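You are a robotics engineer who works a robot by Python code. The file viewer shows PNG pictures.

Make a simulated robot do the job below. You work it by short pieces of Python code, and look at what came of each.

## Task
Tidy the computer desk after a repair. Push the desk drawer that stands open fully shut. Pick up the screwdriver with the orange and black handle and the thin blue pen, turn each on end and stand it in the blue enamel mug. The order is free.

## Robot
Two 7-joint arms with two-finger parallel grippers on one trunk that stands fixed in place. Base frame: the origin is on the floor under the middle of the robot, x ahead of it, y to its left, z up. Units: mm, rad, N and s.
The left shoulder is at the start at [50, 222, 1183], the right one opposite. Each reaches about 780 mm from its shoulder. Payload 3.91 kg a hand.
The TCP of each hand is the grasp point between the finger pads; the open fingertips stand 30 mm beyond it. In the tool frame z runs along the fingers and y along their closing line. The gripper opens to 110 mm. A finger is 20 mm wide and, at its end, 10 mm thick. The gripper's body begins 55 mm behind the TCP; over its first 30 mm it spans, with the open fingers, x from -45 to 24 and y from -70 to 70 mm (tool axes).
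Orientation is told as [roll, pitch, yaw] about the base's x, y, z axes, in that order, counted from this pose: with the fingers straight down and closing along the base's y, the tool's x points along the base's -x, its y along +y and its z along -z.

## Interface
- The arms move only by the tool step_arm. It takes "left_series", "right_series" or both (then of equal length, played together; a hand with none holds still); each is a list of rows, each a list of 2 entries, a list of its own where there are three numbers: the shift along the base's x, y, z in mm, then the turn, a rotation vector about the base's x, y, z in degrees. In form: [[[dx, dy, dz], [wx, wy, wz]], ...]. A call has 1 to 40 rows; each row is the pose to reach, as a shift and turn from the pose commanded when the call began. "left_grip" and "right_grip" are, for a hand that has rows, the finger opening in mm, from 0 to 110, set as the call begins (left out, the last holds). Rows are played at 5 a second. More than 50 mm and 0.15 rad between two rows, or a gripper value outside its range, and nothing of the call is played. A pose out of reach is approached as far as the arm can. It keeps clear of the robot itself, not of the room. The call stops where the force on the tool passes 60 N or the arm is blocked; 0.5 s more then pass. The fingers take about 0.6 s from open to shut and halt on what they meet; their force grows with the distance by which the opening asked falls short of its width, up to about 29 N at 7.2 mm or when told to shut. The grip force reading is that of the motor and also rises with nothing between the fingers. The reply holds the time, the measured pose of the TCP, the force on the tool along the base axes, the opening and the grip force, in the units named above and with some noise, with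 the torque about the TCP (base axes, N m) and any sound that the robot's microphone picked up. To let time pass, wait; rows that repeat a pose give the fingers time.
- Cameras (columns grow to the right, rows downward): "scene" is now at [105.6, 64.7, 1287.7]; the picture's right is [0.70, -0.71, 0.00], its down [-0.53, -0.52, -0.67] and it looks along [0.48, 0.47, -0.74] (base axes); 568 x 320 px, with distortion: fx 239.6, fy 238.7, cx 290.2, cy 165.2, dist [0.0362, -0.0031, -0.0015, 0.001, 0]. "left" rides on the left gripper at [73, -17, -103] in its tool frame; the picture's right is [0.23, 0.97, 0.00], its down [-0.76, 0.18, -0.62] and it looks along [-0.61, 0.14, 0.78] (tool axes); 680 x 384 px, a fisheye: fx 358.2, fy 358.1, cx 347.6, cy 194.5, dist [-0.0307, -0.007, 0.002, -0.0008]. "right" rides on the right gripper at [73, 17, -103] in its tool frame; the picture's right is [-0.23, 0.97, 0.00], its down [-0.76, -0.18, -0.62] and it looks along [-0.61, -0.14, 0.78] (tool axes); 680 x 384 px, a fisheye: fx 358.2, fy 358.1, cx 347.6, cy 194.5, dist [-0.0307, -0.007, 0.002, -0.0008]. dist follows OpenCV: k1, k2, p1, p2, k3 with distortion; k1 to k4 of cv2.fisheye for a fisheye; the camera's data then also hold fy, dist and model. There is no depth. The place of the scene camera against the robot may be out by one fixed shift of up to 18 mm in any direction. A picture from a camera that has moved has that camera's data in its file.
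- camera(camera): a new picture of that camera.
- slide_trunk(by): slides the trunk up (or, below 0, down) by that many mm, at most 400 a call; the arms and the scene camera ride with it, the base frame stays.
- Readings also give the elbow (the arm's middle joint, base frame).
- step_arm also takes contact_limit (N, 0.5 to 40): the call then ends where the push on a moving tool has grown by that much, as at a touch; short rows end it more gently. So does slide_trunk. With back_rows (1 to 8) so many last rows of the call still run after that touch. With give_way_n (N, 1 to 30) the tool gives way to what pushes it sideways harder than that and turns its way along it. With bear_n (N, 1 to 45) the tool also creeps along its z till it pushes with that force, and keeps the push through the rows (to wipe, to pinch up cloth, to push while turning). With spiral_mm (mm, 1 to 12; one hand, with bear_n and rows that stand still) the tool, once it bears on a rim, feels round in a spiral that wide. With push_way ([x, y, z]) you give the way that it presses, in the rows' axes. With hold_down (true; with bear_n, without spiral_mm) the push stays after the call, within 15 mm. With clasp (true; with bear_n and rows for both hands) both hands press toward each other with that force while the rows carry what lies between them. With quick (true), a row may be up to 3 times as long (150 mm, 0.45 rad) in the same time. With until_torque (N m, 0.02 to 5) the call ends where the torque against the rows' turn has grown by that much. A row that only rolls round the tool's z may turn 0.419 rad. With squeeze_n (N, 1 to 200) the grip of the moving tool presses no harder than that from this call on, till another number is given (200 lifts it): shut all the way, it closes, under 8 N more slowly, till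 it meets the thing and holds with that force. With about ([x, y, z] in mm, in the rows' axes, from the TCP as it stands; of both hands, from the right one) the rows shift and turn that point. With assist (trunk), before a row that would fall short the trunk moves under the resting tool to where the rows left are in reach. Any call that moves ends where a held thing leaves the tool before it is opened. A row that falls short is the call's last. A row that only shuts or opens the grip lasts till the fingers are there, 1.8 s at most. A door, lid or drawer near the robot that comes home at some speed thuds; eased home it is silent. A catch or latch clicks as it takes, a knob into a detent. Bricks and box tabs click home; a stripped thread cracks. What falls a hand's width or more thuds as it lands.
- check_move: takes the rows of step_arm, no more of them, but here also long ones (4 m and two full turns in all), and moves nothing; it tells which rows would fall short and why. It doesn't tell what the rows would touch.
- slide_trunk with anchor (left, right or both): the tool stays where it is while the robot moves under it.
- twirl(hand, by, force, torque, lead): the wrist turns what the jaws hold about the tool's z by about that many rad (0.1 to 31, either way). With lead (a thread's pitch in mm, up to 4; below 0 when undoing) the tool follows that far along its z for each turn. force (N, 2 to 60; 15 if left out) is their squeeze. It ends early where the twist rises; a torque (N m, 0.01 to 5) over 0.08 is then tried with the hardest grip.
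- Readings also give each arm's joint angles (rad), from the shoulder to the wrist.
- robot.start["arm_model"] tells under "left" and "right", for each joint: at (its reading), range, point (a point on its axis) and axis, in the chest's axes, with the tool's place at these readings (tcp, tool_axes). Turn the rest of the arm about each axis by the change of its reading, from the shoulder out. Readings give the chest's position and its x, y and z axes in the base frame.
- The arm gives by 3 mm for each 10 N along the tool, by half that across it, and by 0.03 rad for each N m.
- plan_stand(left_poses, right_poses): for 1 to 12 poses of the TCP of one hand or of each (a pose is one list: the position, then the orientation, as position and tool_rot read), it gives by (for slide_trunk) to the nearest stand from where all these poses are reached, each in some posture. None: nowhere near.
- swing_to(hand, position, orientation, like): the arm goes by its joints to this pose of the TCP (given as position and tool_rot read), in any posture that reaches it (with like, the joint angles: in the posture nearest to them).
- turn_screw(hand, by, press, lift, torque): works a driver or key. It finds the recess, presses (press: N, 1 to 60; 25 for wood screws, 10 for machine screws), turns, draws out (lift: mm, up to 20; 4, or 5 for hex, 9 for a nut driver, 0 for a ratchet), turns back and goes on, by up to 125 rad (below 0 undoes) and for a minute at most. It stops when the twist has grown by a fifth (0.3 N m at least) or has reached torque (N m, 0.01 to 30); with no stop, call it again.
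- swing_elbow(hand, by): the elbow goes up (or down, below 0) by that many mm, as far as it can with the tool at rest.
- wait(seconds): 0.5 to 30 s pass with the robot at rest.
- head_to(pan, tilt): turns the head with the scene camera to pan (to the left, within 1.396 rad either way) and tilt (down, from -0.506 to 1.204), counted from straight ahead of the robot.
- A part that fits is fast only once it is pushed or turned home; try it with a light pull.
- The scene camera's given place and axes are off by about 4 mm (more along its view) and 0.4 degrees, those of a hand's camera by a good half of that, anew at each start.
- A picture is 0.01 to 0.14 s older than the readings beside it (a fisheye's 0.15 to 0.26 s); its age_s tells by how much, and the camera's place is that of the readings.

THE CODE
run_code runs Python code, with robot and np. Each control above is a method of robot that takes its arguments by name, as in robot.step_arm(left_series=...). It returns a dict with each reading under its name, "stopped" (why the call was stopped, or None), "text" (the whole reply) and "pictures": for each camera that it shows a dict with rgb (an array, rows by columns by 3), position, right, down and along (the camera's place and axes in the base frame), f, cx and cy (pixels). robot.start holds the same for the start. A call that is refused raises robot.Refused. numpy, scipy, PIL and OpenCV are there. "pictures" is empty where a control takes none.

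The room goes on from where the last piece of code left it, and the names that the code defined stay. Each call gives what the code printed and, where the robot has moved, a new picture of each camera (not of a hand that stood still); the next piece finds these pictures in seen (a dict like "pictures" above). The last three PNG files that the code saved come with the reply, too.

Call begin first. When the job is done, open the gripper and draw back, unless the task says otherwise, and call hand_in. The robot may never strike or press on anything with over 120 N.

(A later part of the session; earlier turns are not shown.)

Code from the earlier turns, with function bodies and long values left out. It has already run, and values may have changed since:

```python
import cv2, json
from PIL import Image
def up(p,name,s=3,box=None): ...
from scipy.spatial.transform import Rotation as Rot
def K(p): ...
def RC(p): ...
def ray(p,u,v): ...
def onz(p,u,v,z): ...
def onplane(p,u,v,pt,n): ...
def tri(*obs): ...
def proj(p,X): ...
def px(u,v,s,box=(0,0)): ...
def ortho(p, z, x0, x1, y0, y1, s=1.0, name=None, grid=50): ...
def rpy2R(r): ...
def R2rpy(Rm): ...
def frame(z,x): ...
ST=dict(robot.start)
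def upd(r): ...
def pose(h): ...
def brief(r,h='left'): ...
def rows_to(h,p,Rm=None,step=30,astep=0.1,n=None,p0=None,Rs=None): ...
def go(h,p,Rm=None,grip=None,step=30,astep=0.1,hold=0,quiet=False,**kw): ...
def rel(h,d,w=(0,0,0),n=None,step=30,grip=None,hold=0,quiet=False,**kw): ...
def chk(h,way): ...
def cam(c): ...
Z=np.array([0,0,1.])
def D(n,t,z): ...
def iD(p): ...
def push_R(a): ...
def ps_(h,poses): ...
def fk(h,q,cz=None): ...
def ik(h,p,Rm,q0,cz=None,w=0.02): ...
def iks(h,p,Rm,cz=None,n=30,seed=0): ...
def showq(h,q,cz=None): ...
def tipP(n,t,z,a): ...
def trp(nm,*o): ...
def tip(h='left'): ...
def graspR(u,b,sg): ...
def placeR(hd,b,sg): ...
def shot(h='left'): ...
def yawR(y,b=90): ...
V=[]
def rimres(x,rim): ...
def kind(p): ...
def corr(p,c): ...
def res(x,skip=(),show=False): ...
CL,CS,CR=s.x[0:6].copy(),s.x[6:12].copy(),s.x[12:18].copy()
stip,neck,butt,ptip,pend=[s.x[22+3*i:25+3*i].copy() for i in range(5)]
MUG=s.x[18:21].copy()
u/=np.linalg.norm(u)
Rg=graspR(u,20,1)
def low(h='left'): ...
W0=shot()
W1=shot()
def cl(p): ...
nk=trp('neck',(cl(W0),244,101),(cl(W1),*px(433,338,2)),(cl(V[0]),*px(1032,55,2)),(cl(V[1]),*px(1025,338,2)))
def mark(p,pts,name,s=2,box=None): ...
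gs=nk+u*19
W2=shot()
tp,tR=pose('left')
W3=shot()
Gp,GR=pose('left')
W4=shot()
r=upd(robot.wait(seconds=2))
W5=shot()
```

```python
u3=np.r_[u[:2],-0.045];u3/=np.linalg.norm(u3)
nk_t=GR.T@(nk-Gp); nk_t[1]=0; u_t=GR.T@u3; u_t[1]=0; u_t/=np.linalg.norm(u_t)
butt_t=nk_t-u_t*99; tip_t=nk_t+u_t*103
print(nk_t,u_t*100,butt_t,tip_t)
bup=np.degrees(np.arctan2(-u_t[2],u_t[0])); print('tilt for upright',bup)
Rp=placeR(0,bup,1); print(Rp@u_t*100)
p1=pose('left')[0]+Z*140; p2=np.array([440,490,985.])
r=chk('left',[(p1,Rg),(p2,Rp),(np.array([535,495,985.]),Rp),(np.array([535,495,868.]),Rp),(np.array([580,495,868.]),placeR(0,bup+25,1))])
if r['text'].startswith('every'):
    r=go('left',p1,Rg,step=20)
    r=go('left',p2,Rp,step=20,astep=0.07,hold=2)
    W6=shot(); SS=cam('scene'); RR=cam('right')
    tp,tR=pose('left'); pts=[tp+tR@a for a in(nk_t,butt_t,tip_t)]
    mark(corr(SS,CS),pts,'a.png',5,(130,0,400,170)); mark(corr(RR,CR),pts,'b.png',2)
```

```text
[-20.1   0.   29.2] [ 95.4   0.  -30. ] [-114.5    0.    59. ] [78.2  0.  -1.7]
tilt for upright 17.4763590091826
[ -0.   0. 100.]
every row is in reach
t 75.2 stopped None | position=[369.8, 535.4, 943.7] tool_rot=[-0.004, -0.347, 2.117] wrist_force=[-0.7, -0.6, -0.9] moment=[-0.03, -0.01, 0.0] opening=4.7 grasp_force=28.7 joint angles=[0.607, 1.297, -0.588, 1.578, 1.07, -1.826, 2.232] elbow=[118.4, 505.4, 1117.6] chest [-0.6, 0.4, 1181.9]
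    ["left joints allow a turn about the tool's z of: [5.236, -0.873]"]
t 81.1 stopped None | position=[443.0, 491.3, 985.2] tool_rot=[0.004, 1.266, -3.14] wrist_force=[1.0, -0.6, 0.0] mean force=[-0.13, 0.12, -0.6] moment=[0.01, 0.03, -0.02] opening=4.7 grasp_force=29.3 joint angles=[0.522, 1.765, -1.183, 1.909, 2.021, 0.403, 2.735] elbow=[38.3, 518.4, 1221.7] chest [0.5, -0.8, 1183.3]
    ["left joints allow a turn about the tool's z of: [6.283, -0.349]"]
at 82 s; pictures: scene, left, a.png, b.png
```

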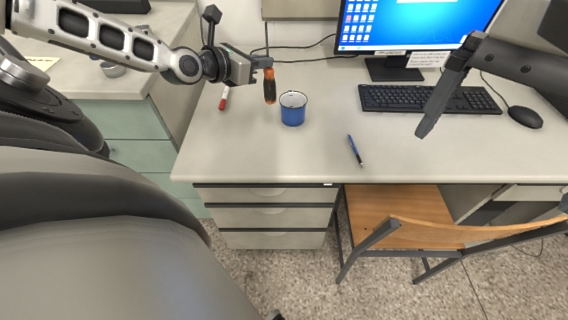

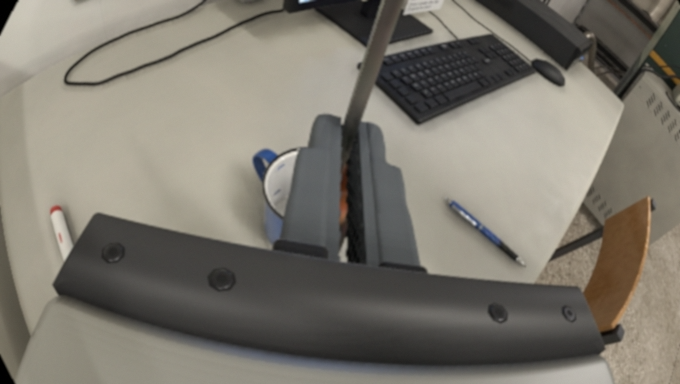

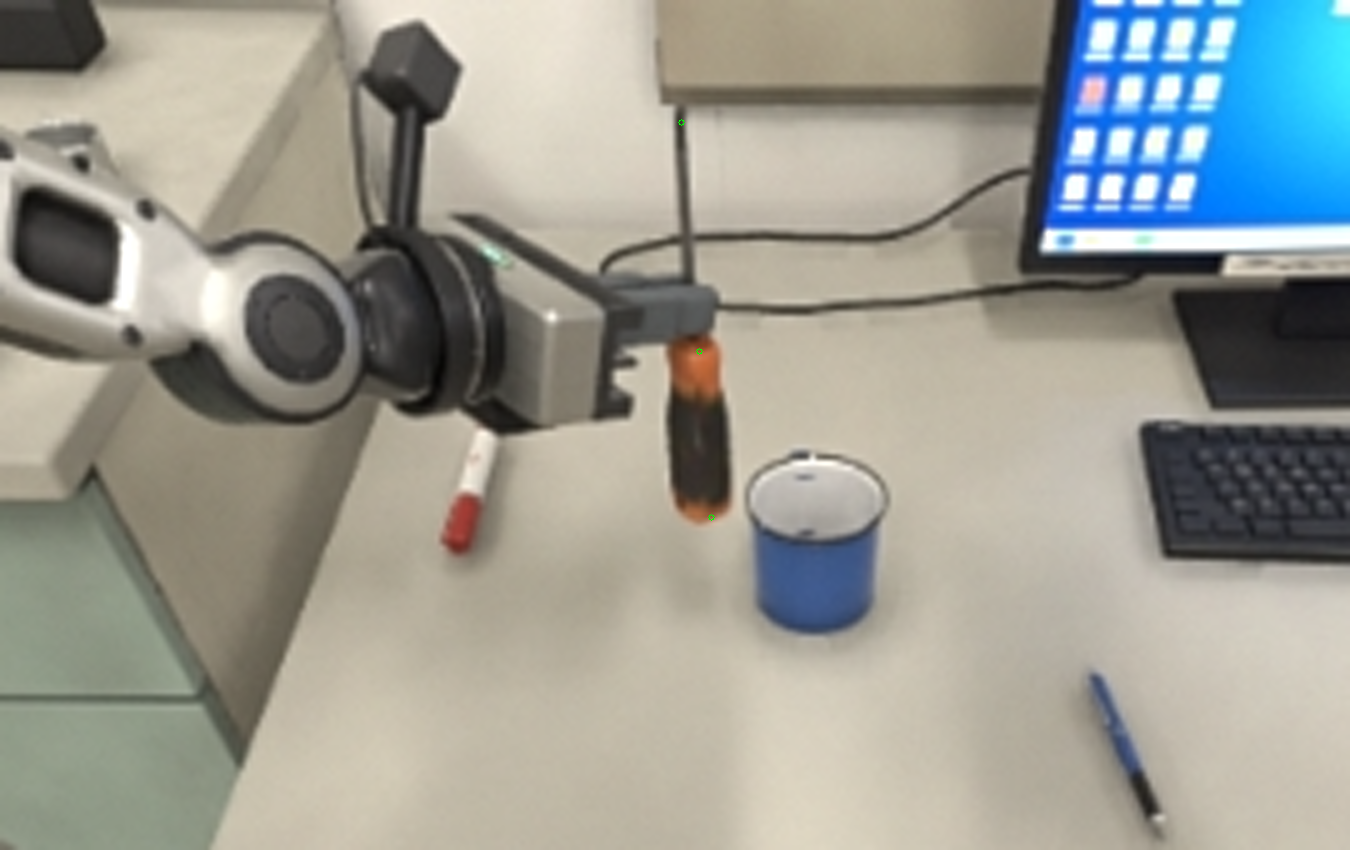

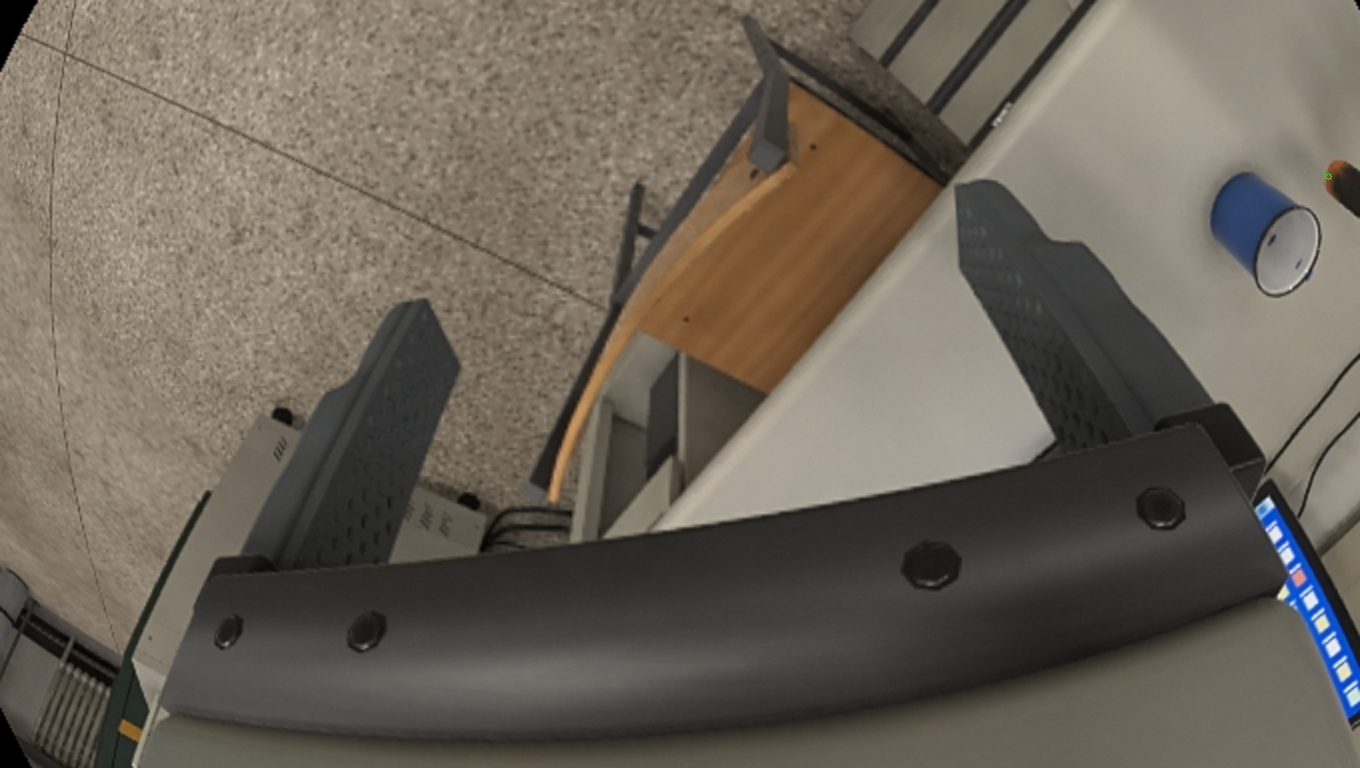

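```python
Rr=placeR(80,55,-1); pr=np.array([510,120,1030.])
r=chk('right',[(pr,Rr)])
if r['text'].startswith('every'): go('right',pr,Rr,hold=1)
def sdpts():
    tp,tR=pose('left'); return [tp+tR@a for a in(nk_t,butt_t,tip_t)]
tgt=np.array([MUG[0],MUG[1],850.])
r=go('left',tgt-Rp@butt_t,Rp,step=15,hold=2)
def views(extra=[],sbox=(200,20,380,150),rbox=None):
    global SS,RR
    upd(robot.wait(seconds=0.5)); SS=cam('scene'); RR=cam('right')
    rimp=[MUG+43.8*np.array([np.cos(a),np.sin(a),0]) for a in np.arange(0,6.28,0.785)]
    c=proj(corr(RR,CR),MUG+Z*20)[0].astype(int)
    b=rbox or (max(0,c[0]-110),max(0,c[1]-100),min(680,c[0]+110),min(384,c[1]+100))
    mark(corr(SS,CS),list(extra)+rimp,'a.png',7,sbox); mark(corr(RR,CR),list(extra)+rimp,'b.png',5,b); print('rbox',b)
views(sdpts()); print(sdpts())
```

```text
right hand would fall short: row 1 (row 1: joint 7 at its end (1 is at the shoulder); short by 38.0 mm and 0.262 rad; another posture of the arm reaches the last pose; with assist the robot looks for a place from which the rows are in reach)
t 83.7 stopped None | position=[533.7, 494.2, 975.5] tool_rot=[0.001, 1.266, -3.141] wrist_force=[0.3, -0.7, -0.7] mean force=[0.42, -0.2, -0.73] moment=[0.02, 0.01, -0.02] opening=4.7 grasp_force=29.2 joint angles=[0.637, 1.457, -1.049, 1.618, 2.464, 0.175, 2.183] elbow=[90.6, 517.8, 1148.2] chest [0.6, -0.7, 1183.3]
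    ["left joints allow a turn about the tool's z of: [5.585, -1.222]"]
rbox (np.int64(539), np.int64(31), 680, np.int64(231))
[array([555.5, 493.9, 947.7]), array([555.5, 493.9, 848.7]), array([ 555.5,  494. , 1050.7])]
at 84 s; pictures: scene, left, a.png, b.png
```

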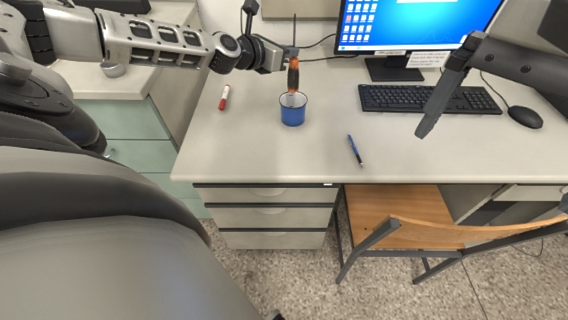

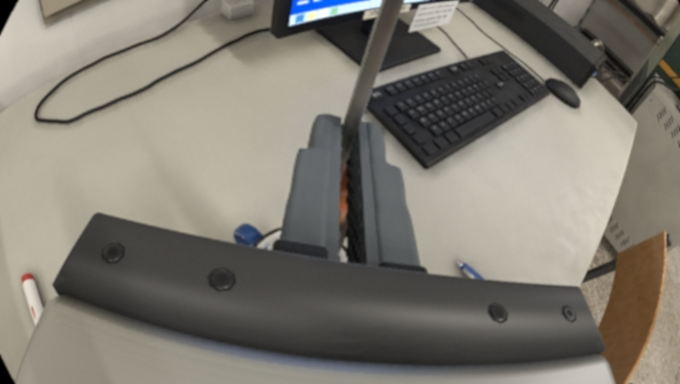

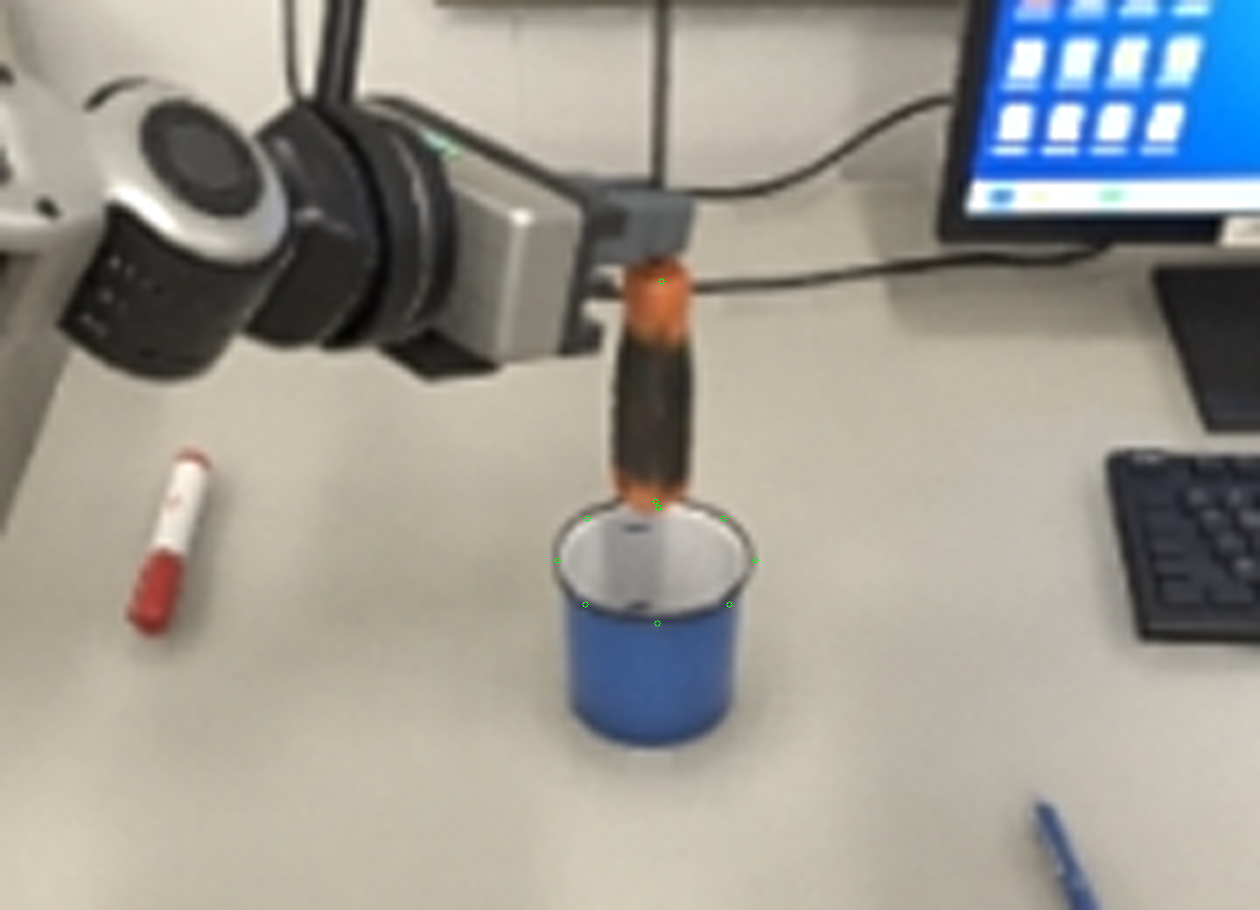

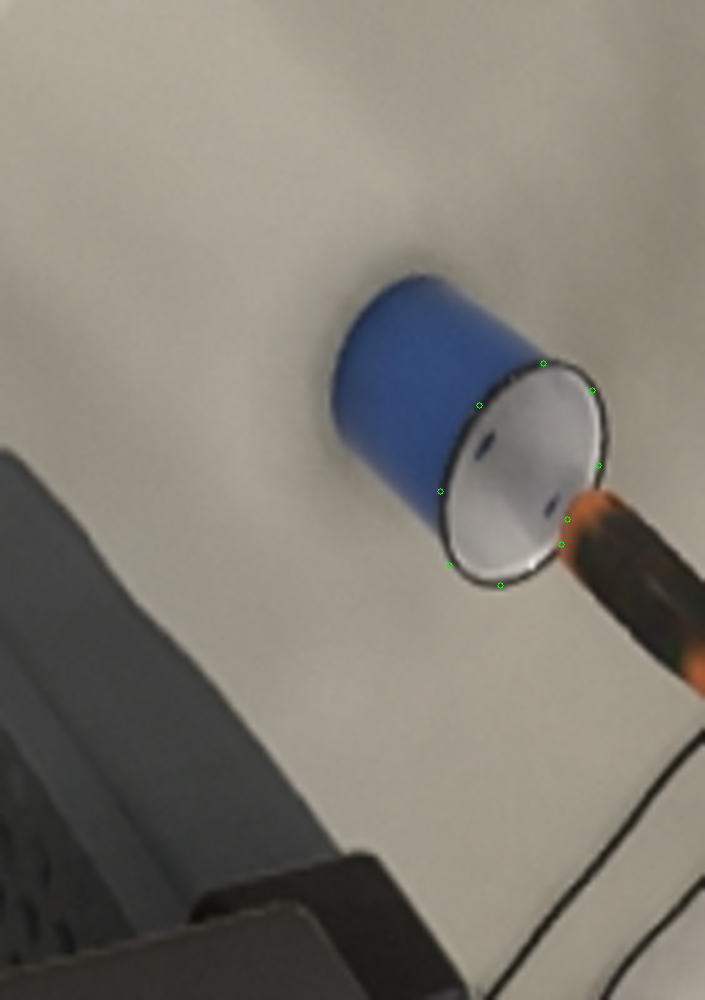

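```python
for hd in (60,50,40):
    Rr=placeR(hd,62,-1); pr=np.array([520,90,1040.])
    r=chk('right',[(pr,Rr)])
    if r['text'].startswith('every'):
        go('right',pr,Rr,hold=1); break
HD=25; hv=np.array([np.cos(np.radians(HD)),np.sin(np.radians(HD)),0])
def go_about(h,pt_t,target,Rm,n,hold=0,quiet=False,**kw):
    pc,Rc=pose(h); b0=pc+Rc@pt_t; w=Rot.from_matrix(Rm@Rc.T).as_rotvec(); rows=[]
    for i in range(1,n+1):
        Ri=Rot.from_rotvec(w*i/n).as_matrix()@Rc; b=b0+(np.array(target)-b0)*i/n
        rows.append([(b-Ri@pt_t-pc).tolist(),np.degrees(w*i/n).tolist()])
    rows+=[rows[-1]]*hold
    r=upd(robot.step_arm(**{h+'_series':rows},**kw))
    if not quiet: brief(r,h)
    return r
Rp=placeR(HD,bup,1)
r=go_about('left',butt_t,[MUG[0],MUG[1],850],Rp,10,hold=1); print(sdpts())
r=go_about('left',butt_t,np.array([MUG[0],MUG[1],770])-hv*2,placeR(HD,bup+8,1),16,contact_limit=2.5); print(sdpts())
views(sdpts())
```

```text
every row is in reach
t 87.1 stopped None | position=[520.3, 89.3, 1039.0] tool_rot=[0.002, -0.487, 1.048] wrist_force=[0.2, -0.2, 0.0] moment=[-0.02, -0.03, 0.0] opening=110.0 grasp_force=0.0 joint angles=[1.658, 0.145, -1.62, 1.318, -1.539, 1.073, -3.004] elbow=[349.1, -246.3, 1208.8] chest [0.4, -0.8, 1183.3]
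    ["right joints allow a turn about the tool's z of: [6.283, 0.0]"]
t 89.2 stopped None | position=[535.1, 491.4, 975.6] tool_rot=[-0.009, 1.272, -2.82] wrist_force=[0.2, -0.6, -0.7] moment=[0.01, 0.02, -0.03] opening=4.7 grasp_force=29.2 joint angles=[1.576, 1.333, -2.173, 1.714, 2.819, 0.721, 2.129] elbow=[135.0, 506.7, 1190.0] chest [0.5, -0.2, 1204.3]
    ['left hand out of reach, approached as far as the arm can: row 9 (row 9: joint 3, 5 at its end (1 is at the shoulder); short by 3.0 mm and 0.07 rad)', "left joints allow a turn about the tool's z of: [5.061, -0.698]"]
[array([555.9, 498.6, 947.8]), array([556.4, 499.1, 848.8]), array([ 555.4,  498.2, 1050.8])]
t 91.6 stopped None | position=[541.9, 491.7, 932.0] tool_rot=[0.014, 1.201, -2.749] wrist_force=[0.7, -0.3, -1.3] moment=[0.0, 0.01, -0.03] opening=4.7 grasp_force=28.9 joint angles=[1.487, 1.223, -2.175, 1.602, 2.882, 0.738, 2.19] elbow=[166.5, 499.2, 1184.9] chest [0.2, -0.0, 1204.3]
    ['left hand out of reach, approached as far as the arm can: row 10 (row 10: joint 3, 5 at its end (1 is at the shoulder); short by 4.0 mm and 0.035 rad)', "left joints allow a turn about the tool's z of: [5.411, -0.524]"]
[array([560.5, 499. , 902.7]), array([554.8, 496.1, 803.9]), array([ 566.5,  501.9, 1005.5])]
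rbox (np.int64(379), np.int64(44), np.int64(599), np.int64(244))
at 92 s; pictures: scene, right, left, a.png, b.png
```

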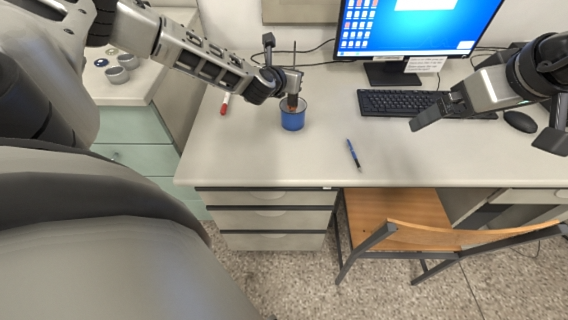

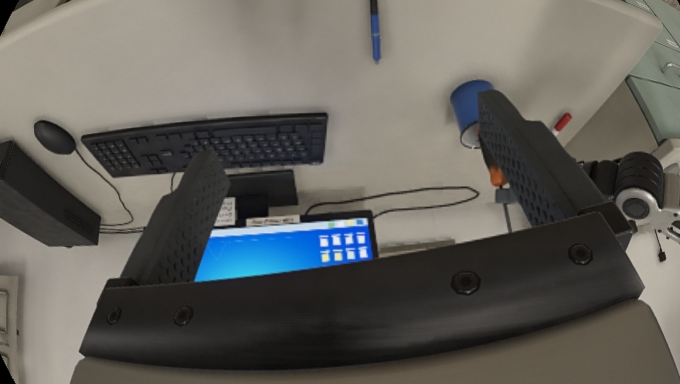

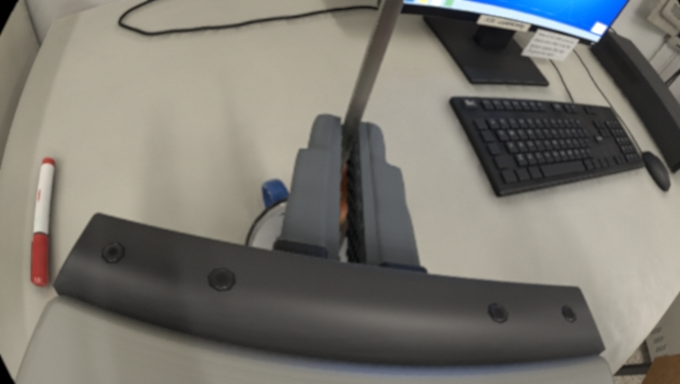

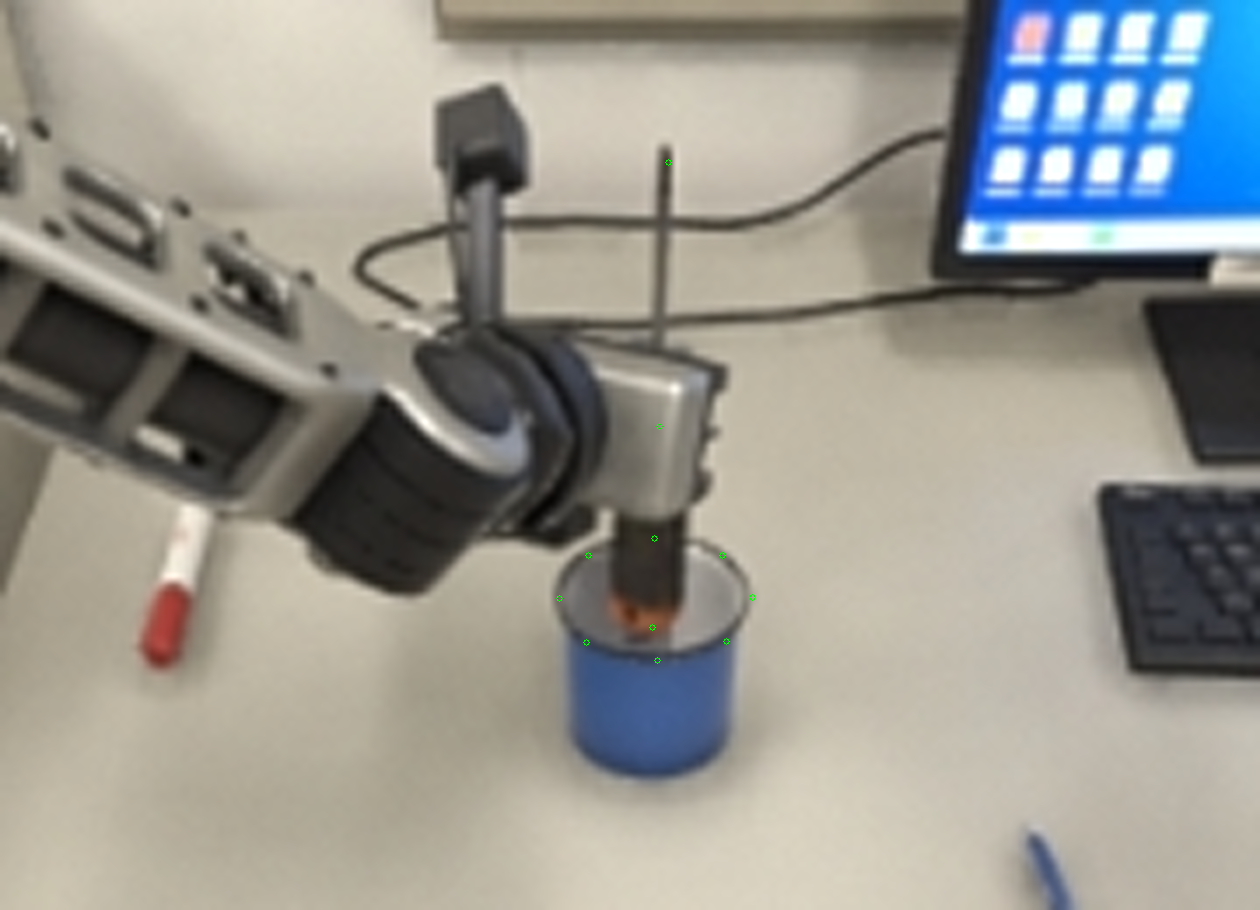

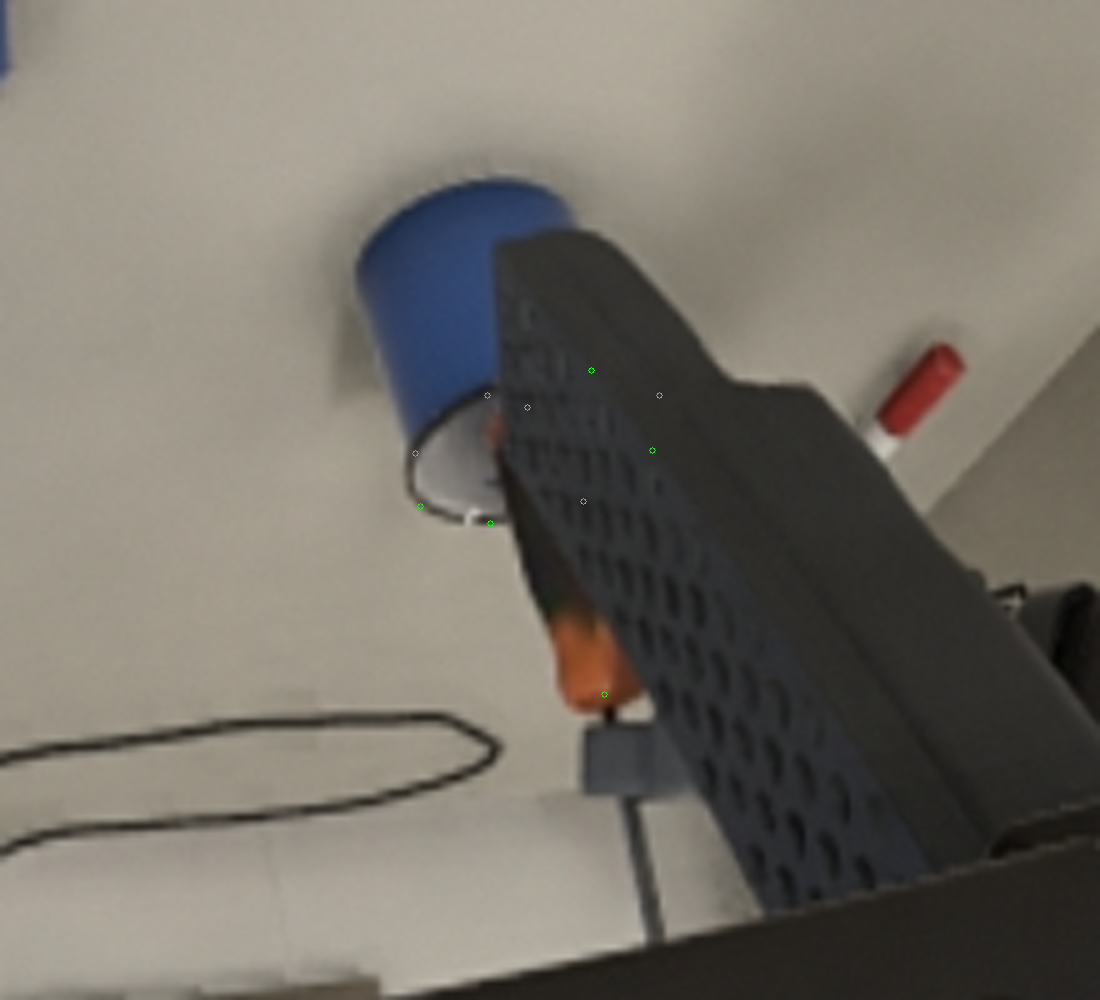

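```python
r=rel('right',(0,0,0),n=1,grip=0,hold=3,quiet=True)
r=rel('left',(0,0,65),n=8); print(sdpts())
def Pb(b,Rm): return (np.array(b,float)-Rm@butt_t,Rm)
for hd in (10,0,-15,-30):
    h_=np.array([np.cos(np.radians(hd)),np.sin(np.radians(hd)),0])
    print(hd,end=' '); chk('left',[Pb([556,495,870],placeR(hd,bup,1)),Pb([556,495,770],placeR(hd,bup+8,1)),Pb([556,495,745],placeR(hd,bup+15,1)),Pb(np.array([556,495,745])-8*h_,placeR(hd,bup+27,1))])
```

```text
t 95.4 stopped None | position=[541.9, 492.3, 944.7] tool_rot=[0.031, 1.211, -2.746] wrist_force=[0.7, -0.1, -0.5] moment=[-0.03, 0.01, -0.01] opening=4.7 grasp_force=29.0 joint angles=[1.56, 1.244, -2.225, 1.628, 2.88, 0.724, 2.187] elbow=[160.9, 498.0, 1188.2] chest [0.2, -0.0, 1204.3]
    ['left hand out of reach, approached as far as the arm can: row 3 (row 3: joint 3, 5 at its end (1 is at the shoulder); short by 10.0 mm and 0.017 rad)', "left joints allow a turn about the tool's z of: [5.236, -0.698]"]
[array([561. , 499.3, 915.6]), array([556.3, 496.3, 816.8]), array([ 565.8,  502.3, 1018.5])]
10 left hand would fall short: row 4 (row 4: joint 3, 5 at its end (1 is at the shoulder); short by 4.0 mm and 0.052 rad; another posture of the arm reaches the last pose; with assist the robot looks for a place from which the rows are in reach)
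0 every row is in reach
-15 left hand would fall short: row 1 (row 1: joint 7 at its end (1 is at the shoulder); short by 17.0 mm and 0.209 rad; another posture of the arm reaches the last pose; with assist the robot looks for a place from which the rows are in reach)
-30 every row is in reach
at 95 s; pictures: scene, right, left
```

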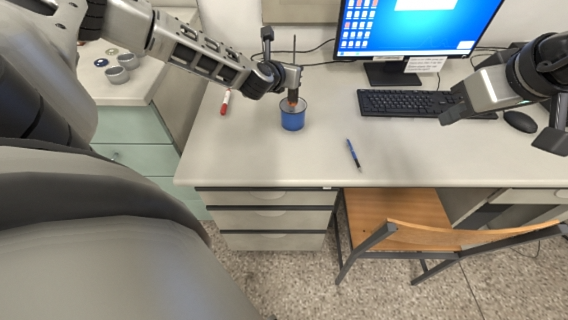

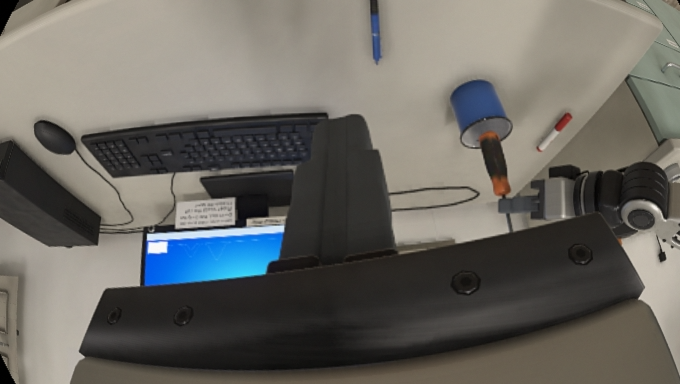

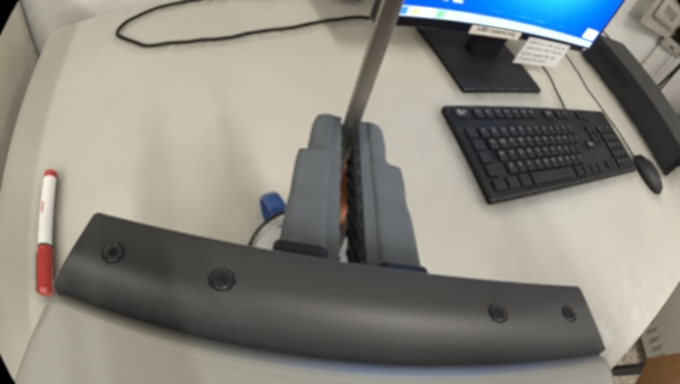

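```python
r=chk('left',[Pb([556,495,830],placeR(8,bup+3,1)),Pb([556,495,880],placeR(0,bup,1)),Pb([480,480,900],placeR(0,bup,1))])
if r['text'].startswith('every'):
    r=go_about('left',butt_t,[556,495,830],placeR(8,bup+3,1),8); print(sdpts())
    r=go_about('left',butt_t,[556,495,880],placeR(0,bup,1),8); print(sdpts())
    r=go_about('left',butt_t,[480,480,900],placeR(0,bup,1),6); print(sdpts())
for hd in (-15,0,20,35):
    q=np.array([0.4,1.3,-1.0,1.7,-0.5,-0.4,-1.0])
    for b,l in [([480,480,900],0),([556,495,870],0),([556,495,745],10),([550,495,745],27)]:
        p_,R_=Pb(b,placeR(hd,bup+l,1)); q,e,ea=ik('left',p_,R_,q,1183); print(hd,round(e,1),round(ea,2),end=' '); showq('left',q,1183)
```

```text
every row is in reach
t 97.5 stopped None | position=[541.2, 494.8, 958.9] tool_rot=[0.005, 1.221, -3.001] wrist_force=[0.5, 0.0, -0.7] moment=[0.01, 0.0, 0.0] opening=4.7 grasp_force=29.3 joint angles=[1.541, 1.347, -2.155, 1.592, 2.571, 0.433, 2.306] elbow=[132.4, 509.9, 1188.6] chest [0.3, -0.1, 1204.3]
    ["left joints allow a turn about the tool's z of: [5.411, -0.873]"]
[array([561.6, 497.5, 930. ]), array([557.2, 496.8, 831.1]), array([ 566.2,  498.3, 1032.9])]
t 99.5 stopped None | position=[533.9, 492.9, 1007.5] tool_rot=[0.0, 1.265, -3.136] wrist_force=[0.1, 1.0, -1.2] moment=[-0.02, 0.04, -0.05] opening=4.7 grasp_force=29.1 joint angles=[1.569, 1.477, -2.039, 1.639, 2.356, 0.229, 2.389] elbow=[95.2, 515.1, 1195.3] chest [0.3, -0.1, 1204.3]
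    ["left joints allow a turn about the tool's z of: [5.585, -0.698]"]
[array([555.7, 493. , 979.6]), array([555.7, 493. , 880.6]), array([ 555.8,  493. , 1082.6])]
t 101.1 stopped None | position=[457.4, 480.7, 1027.3] tool_rot=[0.004, 1.263, -3.141] wrist_force=[0.1, 0.2, -1.5] moment=[0.02, 0.03, 0.0] opening=4.7 grasp_force=28.9 joint angles=[1.527, 1.756, -1.948, 1.937, 2.611, 0.213, 2.023] elbow=[12.0, 518.3, 1197.0] chest [0.3, -0.0, 1204.3]
    ["left joints allow a turn about the tool's z of: [6.283, -1.222]"]
[array([479.2, 480.6, 999.3]), array([478.9, 480.5, 900.3]), array([ 479.5,  480.7, 1102.3])]
-15 0.1 0.0 [-0.21  2.02 -0.62  1.77 -1.75 -0.62  0.41] elbow [  90.8  495.5 1295.4] (ntz) [ 412.5  289.1 1295.4] wrist [ 283.8  532.5 1083.9] [ 575.9  180.  1083.9]
-15 0.0 0.0 [-0.86  2.11 -0.13  1.44 -1.65 -0.72  0.53] elbow [ 177.6  478.4 1267. ] (ntz) [ 462.4  215.9 1267. ] wrist [ 359.8  547.6 1054. ] [ 640.7  137.3 1054. ]
-15 43.0 0.1 [-1.1   2.19  0.    1.41 -1.54 -0.52  0.45] elbow [ 213.6  464.2 1243.4] (ntz) [ 478.   180.6 1243.4] wrist [ 374.9  518.  1010.1] [ 630.7  105.7 1010.1]
-15 49.9 0.08 [-1.1   2.35 -0.    1.33 -1.93 -0.3   0.97] elbow [ 246.3  433.2 1260. ] (ntz) [ 479.5  135.5 1260. ] wrist [ 425.6  495.2 1042.4] [ 650.8   53.8 1042.4]
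0 0.0 0.0 [ 0.62  1.79 -1.12  1.97 -0.77 -0.3  -0.73] elbow [  28.9  516.4 1227.2] (ntz) [ 383.2  347.4 1227.2] wrist [ 276.9  480.  1083.9] [ 534.2  147.4 1083.9]
0 0.1 0.0 [ 0.83  1.49 -1.21  1.65 -0.49 -0.16 -1.11] elbow [  85.4  517.5 1160.2] (ntz) [ 424.1  308.6 1160.2] wrist [ 352.8  495.1 1053.7] [ 598.8  104.9 1053.7]
0 0.0 0.0 [ 0.79  1.23 -1.3   1.32 -0.51 -0.08 -1.15] elbow [ 137.2  496.5 1104.6] (ntz) [ 446.3  257.2 1104.6] wrist [387.9 495.  961.3] [623.7  80.2 961.3]
0 0.1 0.0 [ 1.21  1.1  -1.68  1.11 -1.54  0.32  0.02] elbow [ 193.3  477.7 1127. ] (ntz) [ 473.1  204.4 1127. ] wrist [ 452.6  495.4 1001. ] [ 670.1   35.  1001. ]
20 0.0 0.0 [ 0.45  1.69 -0.9   2.12 -0.13 -0.8  -1.26] elbow [  51.9  519.5 1207.3] (ntz) [ 401.7  333.5 1207.3] wrist [ 289.1  410.6 1083.8] [ 494.1   89.4 1083.8]
20 0.0 0.0 [ 0.6   1.38 -0.91  1.79 -0.05 -0.71 -1.53] elbow [ 100.5  511.5 1130.9] (ntz) [ 430.7  293.7 1130.9] wrist [ 365.1  425.5 1053.8] [ 558.7   46.7 1053.8]
20 0.0 0.0 [ 0.6   1.14 -1.01  1.45 -0.03 -0.56 -1.61] elbow [ 137.   486.2 1074.8] (ntz) [ 438.9  250.  1074.8] wrist [398.  437.5 961.3] [590.6  32.1 961.3]
20 0.0 0.0 [ 0.85  1.04 -1.09  1.19  0.76 -0.64 -2.36] elbow [ 181.1  470.1 1081.2] (ntz) [ 459.   207.6 1081.2] wrist [ 458.3  461.5 1001. ] [ 650.4    6.9 1001. ]
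35 0.0 0.0 [ 0.55  1.49 -0.88  2.15 -0.   -1.21 -1.42] elbow [  80.7  517.8 1157.1] (ntz) [ 421.   312.  1157.1] wrist [ 313.6  363.5 1083.8] [ 478.5   38.7 1083.8]
35 0.0 0.0 [ 0.67  1.23 -0.91  1.8  -0.04 -1.09 -1.57] elbow [ 130.5  497.2 1100.3] (ntz) [ 442.1  262.4 1100.3] wrist [ 389.6  378.5 1053.8] [ 543.1   -4.  1053.8]
35 0.0 0.0 [ 0.62  1.04 -0.97  1.45 -0.03 -0.88 -1.56] elbow [ 155.   470.6 1055.5] (ntz) [ 440.8  226.3 1055.5] wrist [418.3 398.6 961.3] [577.7  -9.8 961.3]
35 0.0 0.0 [ 0.81  0.97 -0.97  1.2   0.52 -0.86 -2.07] elbow [ 189.2  458.2 1065.1] (ntz) [ 456.4  193.4 1065.1] wrist [ 470.1  439.  1001. ] [ 643.   -17.4 1001. ]
at 101 s; pictures: scene, left
```

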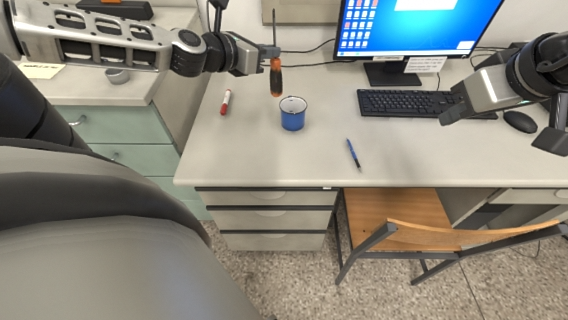

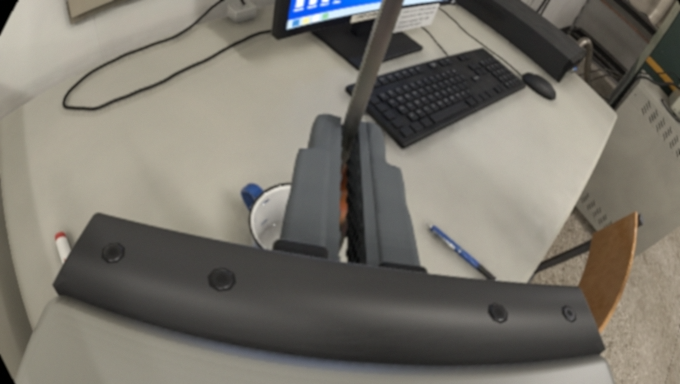

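```python
r=rel('left',(-10,-20,30),n=3)
q0=np.array(ST['left_joint angles'])
pS,RS=Pb([490,450,930],placeR(22,bup,1))
q1,e,ea=ik('left',pS,RS,np.array([0.6,1.65,-1.0,2.05,-0.1,-0.85,-1.3])); showq('left',q1)
for f in np.linspace(0,1,11):
    a,b,pts=fk('left',q0+(q1-q0)*f); print(round(f,1),a,'butt',a+b@butt_t,'tip',a+b@tip_t,'cam',a+b@np.array([73,-17,-103]),'elbow',pts[3])
```

```text
t 102.2 stopped None | position=[449.4, 461.9, 1056.3] tool_rot=[0.004, 1.263, -3.139] wrist_force=[-0.3, 0.1, -1.2] moment=[0.0, 0.02, 0.0] opening=4.7 grasp_force=29.0 joint angles=[1.264, 1.803, -1.641, 2.063, 2.883, 0.265, 1.805] elbow=[3.3, 514.0, 1214.6] chest [0.4, -0.0, 1204.3]
    ["left joints allow a turn about the tool's z of: [6.283, -1.047]"]
[ 0.63  1.58 -0.97  2.18 -0.02 -0.97 -1.43] elbow [  67.6  519.9 1199.1] (ntz) [ 413.2  322.8 1199.1] wrist [ 301.6  373.9 1113.8] [ 477.3   54.5 1113.8]
0.0 [ 447.9  461.1 1057.2] butt [469.4 460.8 930.2] tip [ 470.   461.1 1132.2] cam [ 372.   478.4 1158. ] elbow [   2.8  516.4 1217.8]
0.1 [ 451.4  420.7 1061.8] butt [490.4 476.1 952.3] tip [ 461.1  376.2 1125.4] cam [ 370.2  410.1 1159.3] elbow [  10.5  517.5 1219.6]
0.2 [ 446.8  385.5 1054.4] butt [518.4 470.8 989.8] tip [ 432.1  315.3 1085.6] cam [ 350.1  356.4 1132.1] elbow [  18.1  518.3 1220.5]
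0.3 [ 437.5  361.  1038.1] butt [ 541.4  436.5 1028.9] tip [ 398.   294.2 1028. ] cam [ 323.3  333.  1087. ] elbow [  25.6  519.  1220.5]
0.4 [ 428.   350.  1017.4] butt [ 548.5  379.7 1052. ] tip [374.4 314.2 973.2] cam [ 302.9  344.  1040.9] elbow [  32.9  519.6 1219.7]
0.5 [422.1 352.7 997.8] butt [ 536.2  319.1 1047. ] tip [370.7 362.5 939.6] cam [ 298.4  380.5 1010.5] elbow [  39.8  520.  1218.1]
0.6 [422.4 366.7 984.6] butt [ 511.   277.7 1013.4] tip [387.9 418.9 937.8] cam [ 311.5  425.5 1006.3] elbow [  46.4  520.3 1215.7]
0.7 [429.6 387.6 982.2] butt [485.2 272.8 963.9] tip [418.6 463.5 967.2] cam [ 336.5  460.8 1029.1] elbow [  52.6  520.4 1212.5]
0.8 [442.3 410.2 993.3] butt [471.3 308.5 919.9] tip [ 451.6  483.7 1018.4] cam [ 363.5  473.7 1070.7] elbow [  58.2  520.3 1208.7]
0.9 [ 457.2  429.6 1018.7] butt [474.6 374.2 903.8] tip [ 477.   477.1 1077.6] cam [ 383.7  461.3 1117.9] elbow [  63.2  520.2 1204.2]
1.0 [ 469.7  441.8 1056.9] butt [490. 450. 930.] tip [ 490.  450. 1132.] cam [ 392.6  429.  1157.5] elbow [  67.6  519.9 1199.1]
at 102 s; pictures: scene, left
```

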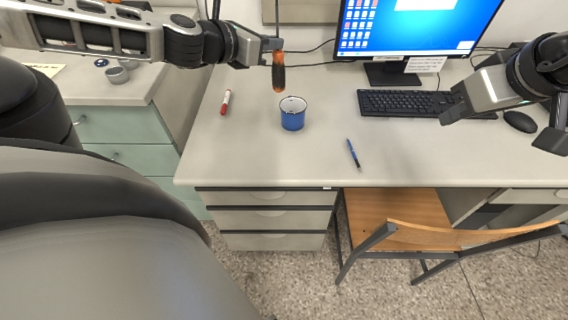

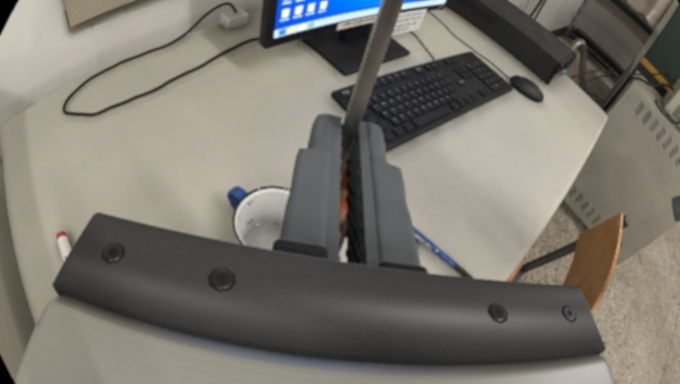

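```python
try:
    r=upd(robot.swing_to(hand='left',position=pS.tolist(),orientation=R2rpy(RS).tolist(),like=q1.tolist())); brief(r)
except robot.Refused as e: print('refused',e)
views(sdpts(),sbox=(180,0,380,150)); print(sdpts())
```

```text
refused it found no way there; nothing moved
rbox (np.int64(379), np.int64(44), np.int64(599), np.int64(244))
[array([ 471.4,  461.6, 1027.9]), array([471.1, 461.5, 928.9]), array([ 471.7,  461.8, 1130.9])]
at 103 s; pictures: scene, a.png, b.png
```

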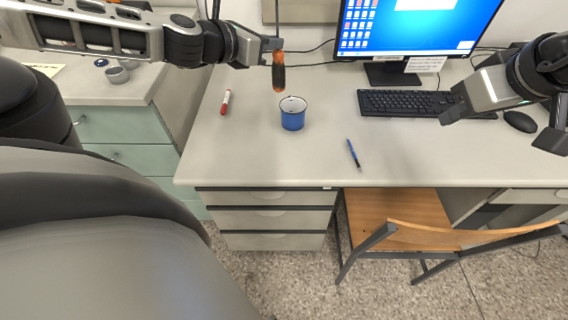

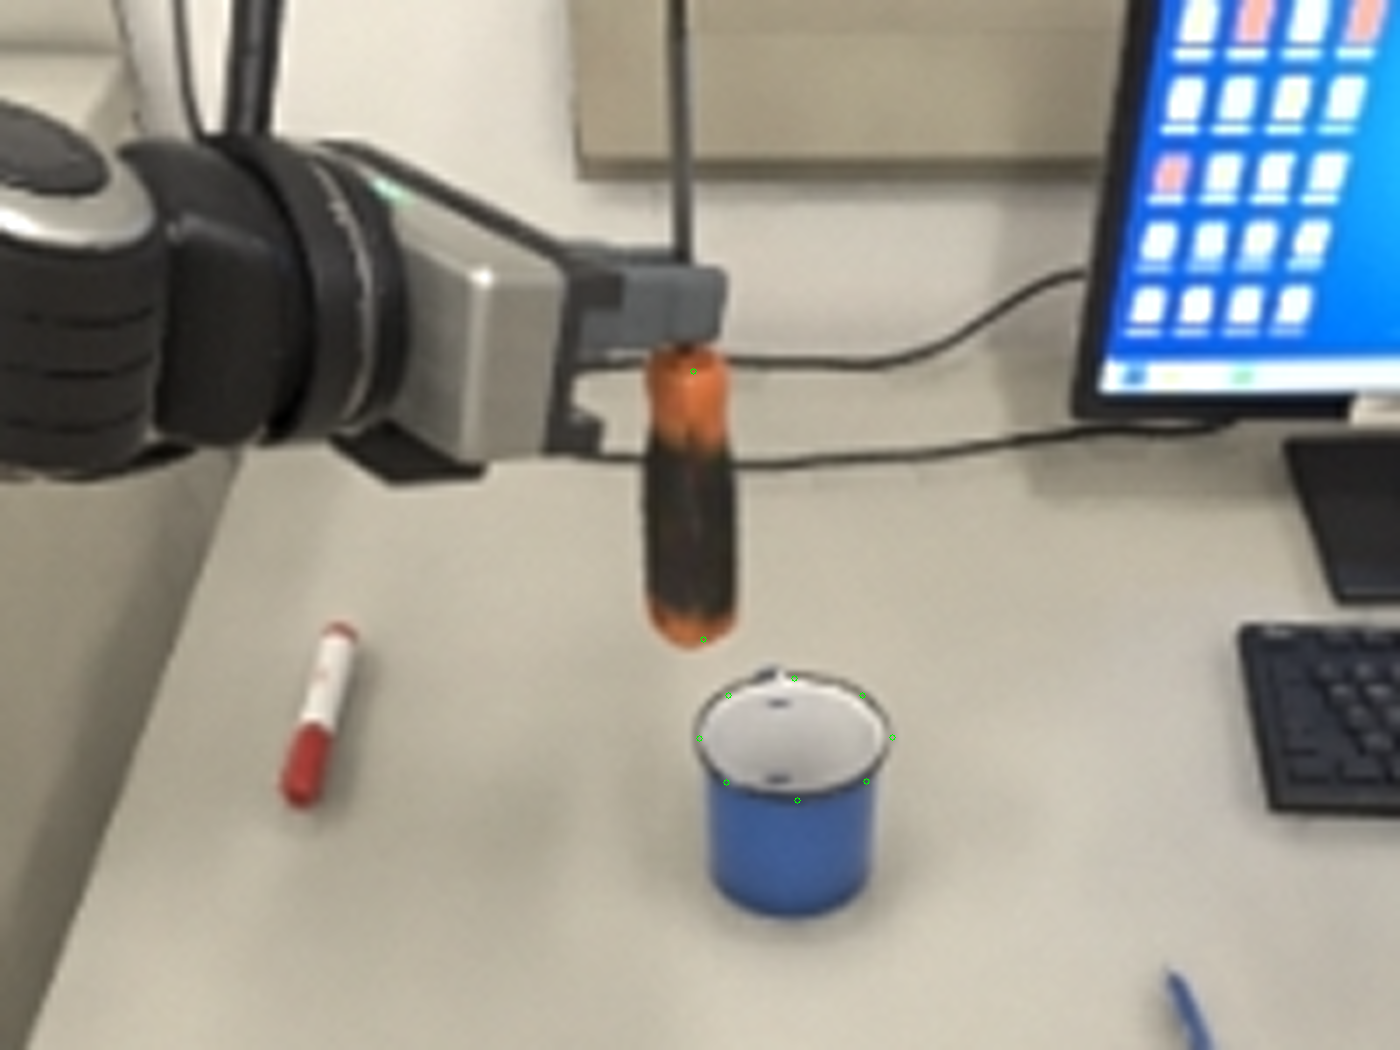

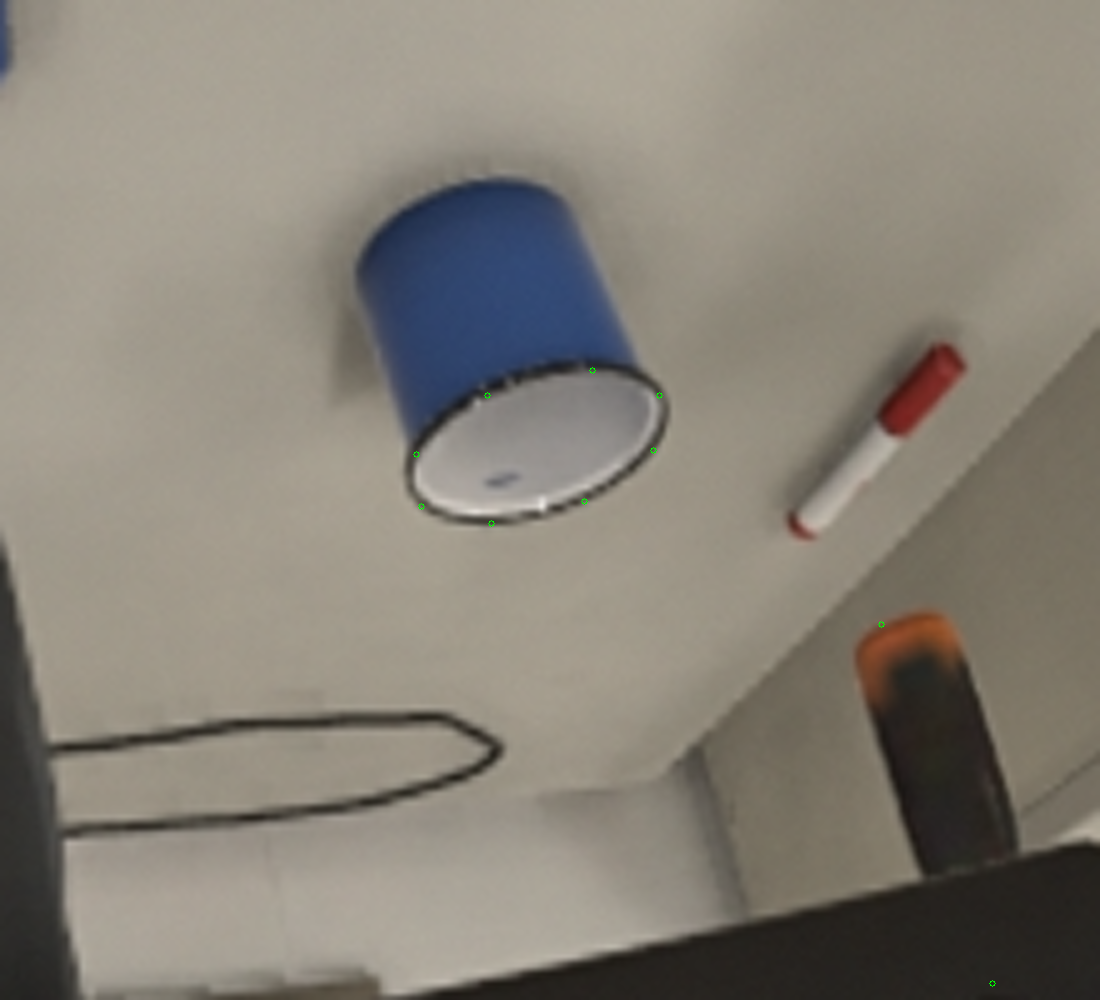

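```python
q0=np.array(ST['left_joint angles']); z0=pose('left')[0][2]
cands=[]
for hd in (-3,0,5):
  for b in ([480,470,930],[490,470,910]):
    pS,RS=Pb(b,placeR(hd,bup,1))
    q1,e,ea=ik('left',pS,RS,np.array([1.2,1.8,-1.6,2.0,-0.3,-0.27,-1.3]))
    path=[fk('left',q0+(q1-q0)*f) for f in np.linspace(0,1,21)]
    sink=min(z0,pS[2])-min(a[2] for a,_,_ in path); lowb=min(min((a+R_@butt_t)[2],(a+R_@tip_t)[2]) for a,R_,_ in path)
    print(hd,b,round(sink),round(lowb),np.round(q1,2).tolist()); cands.append((sink,pS,RS,q1))
cands.sort(key=lambda c:c[0]); sink,pS,RS,q1=cands[0]
try:
    r=upd(robot.swing_to(hand='left',position=pS.tolist(),orientation=R2rpy(RS).tolist(),like=q1.tolist())); brief(r)
except robot.Refused as e: print('refused',e)
```

```text
-3 [480, 470, 930] 12 929 [1.29, 1.78, -1.65, 1.98, -0.36, -0.16, -1.25]
-3 [490, 470, 910] 13 910 [1.38, 1.72, -1.79, 1.92, -0.57, -0.18, -1.07]
0 [480, 470, 930] 21 927 [1.21, 1.77, -1.59, 2.01, -0.29, -0.25, -1.29]
0 [490, 470, 910] 21 907 [1.26, 1.72, -1.69, 1.96, -0.45, -0.27, -1.15]
5 [480, 470, 930] 33 923 [1.18, 1.76, -1.56, 2.06, -0.2, -0.39, -1.35]
5 [490, 470, 910] 33 903 [1.2, 1.7, -1.63, 2.01, -0.31, -0.41, -1.25]
refused it found no way there; nothing moved
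at 103 s; pictures: scene
```

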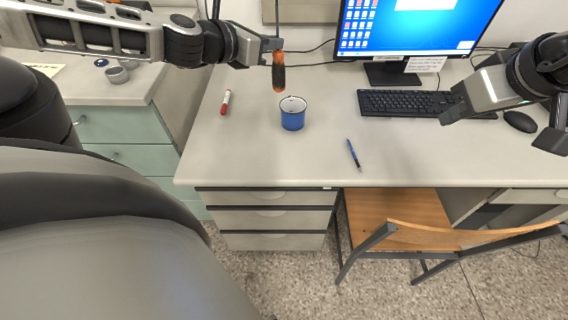

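```python
q=np.array(ST['left_joint angles']); q[5]=0.02
a,b,_=fk('left',q); print(a,b[:,2]*100)
r=chk('left',[(a,b)])
r=go('left',a,b,step=12,astep=0.05,hold=1)
tz=pose('left')[1][:,2]
rows=[[[0,0,0],(tz*d).tolist()] for d in np.arange(10,181,10)]
print(robot.check_move(left_series=rows)['text'])
```

```text
[ 439.4  416.3 1047.7] [ 90.6 -23.9 -34.9]
every row is in reach
t 104.0 stopped None | position=[438.0, 415.6, 1048.2] tool_rot=[0.207, 1.201, 3.11] wrist_force=[0.1, -0.5, -0.9] moment=[0.0, -0.02, 0.03] opening=4.7 grasp_force=29.1 joint angles=[1.229, 1.812, -1.611, 2.075, 2.859, 0.028, 1.831] elbow=[-1.0, 515.9, 1222.4] chest [0.2, -0.1, 1204.3]
    ["left joints allow a turn about the tool's z of: [6.109, -1.047]"]
every row is in reach
at 104 s; pictures: scene, left
```

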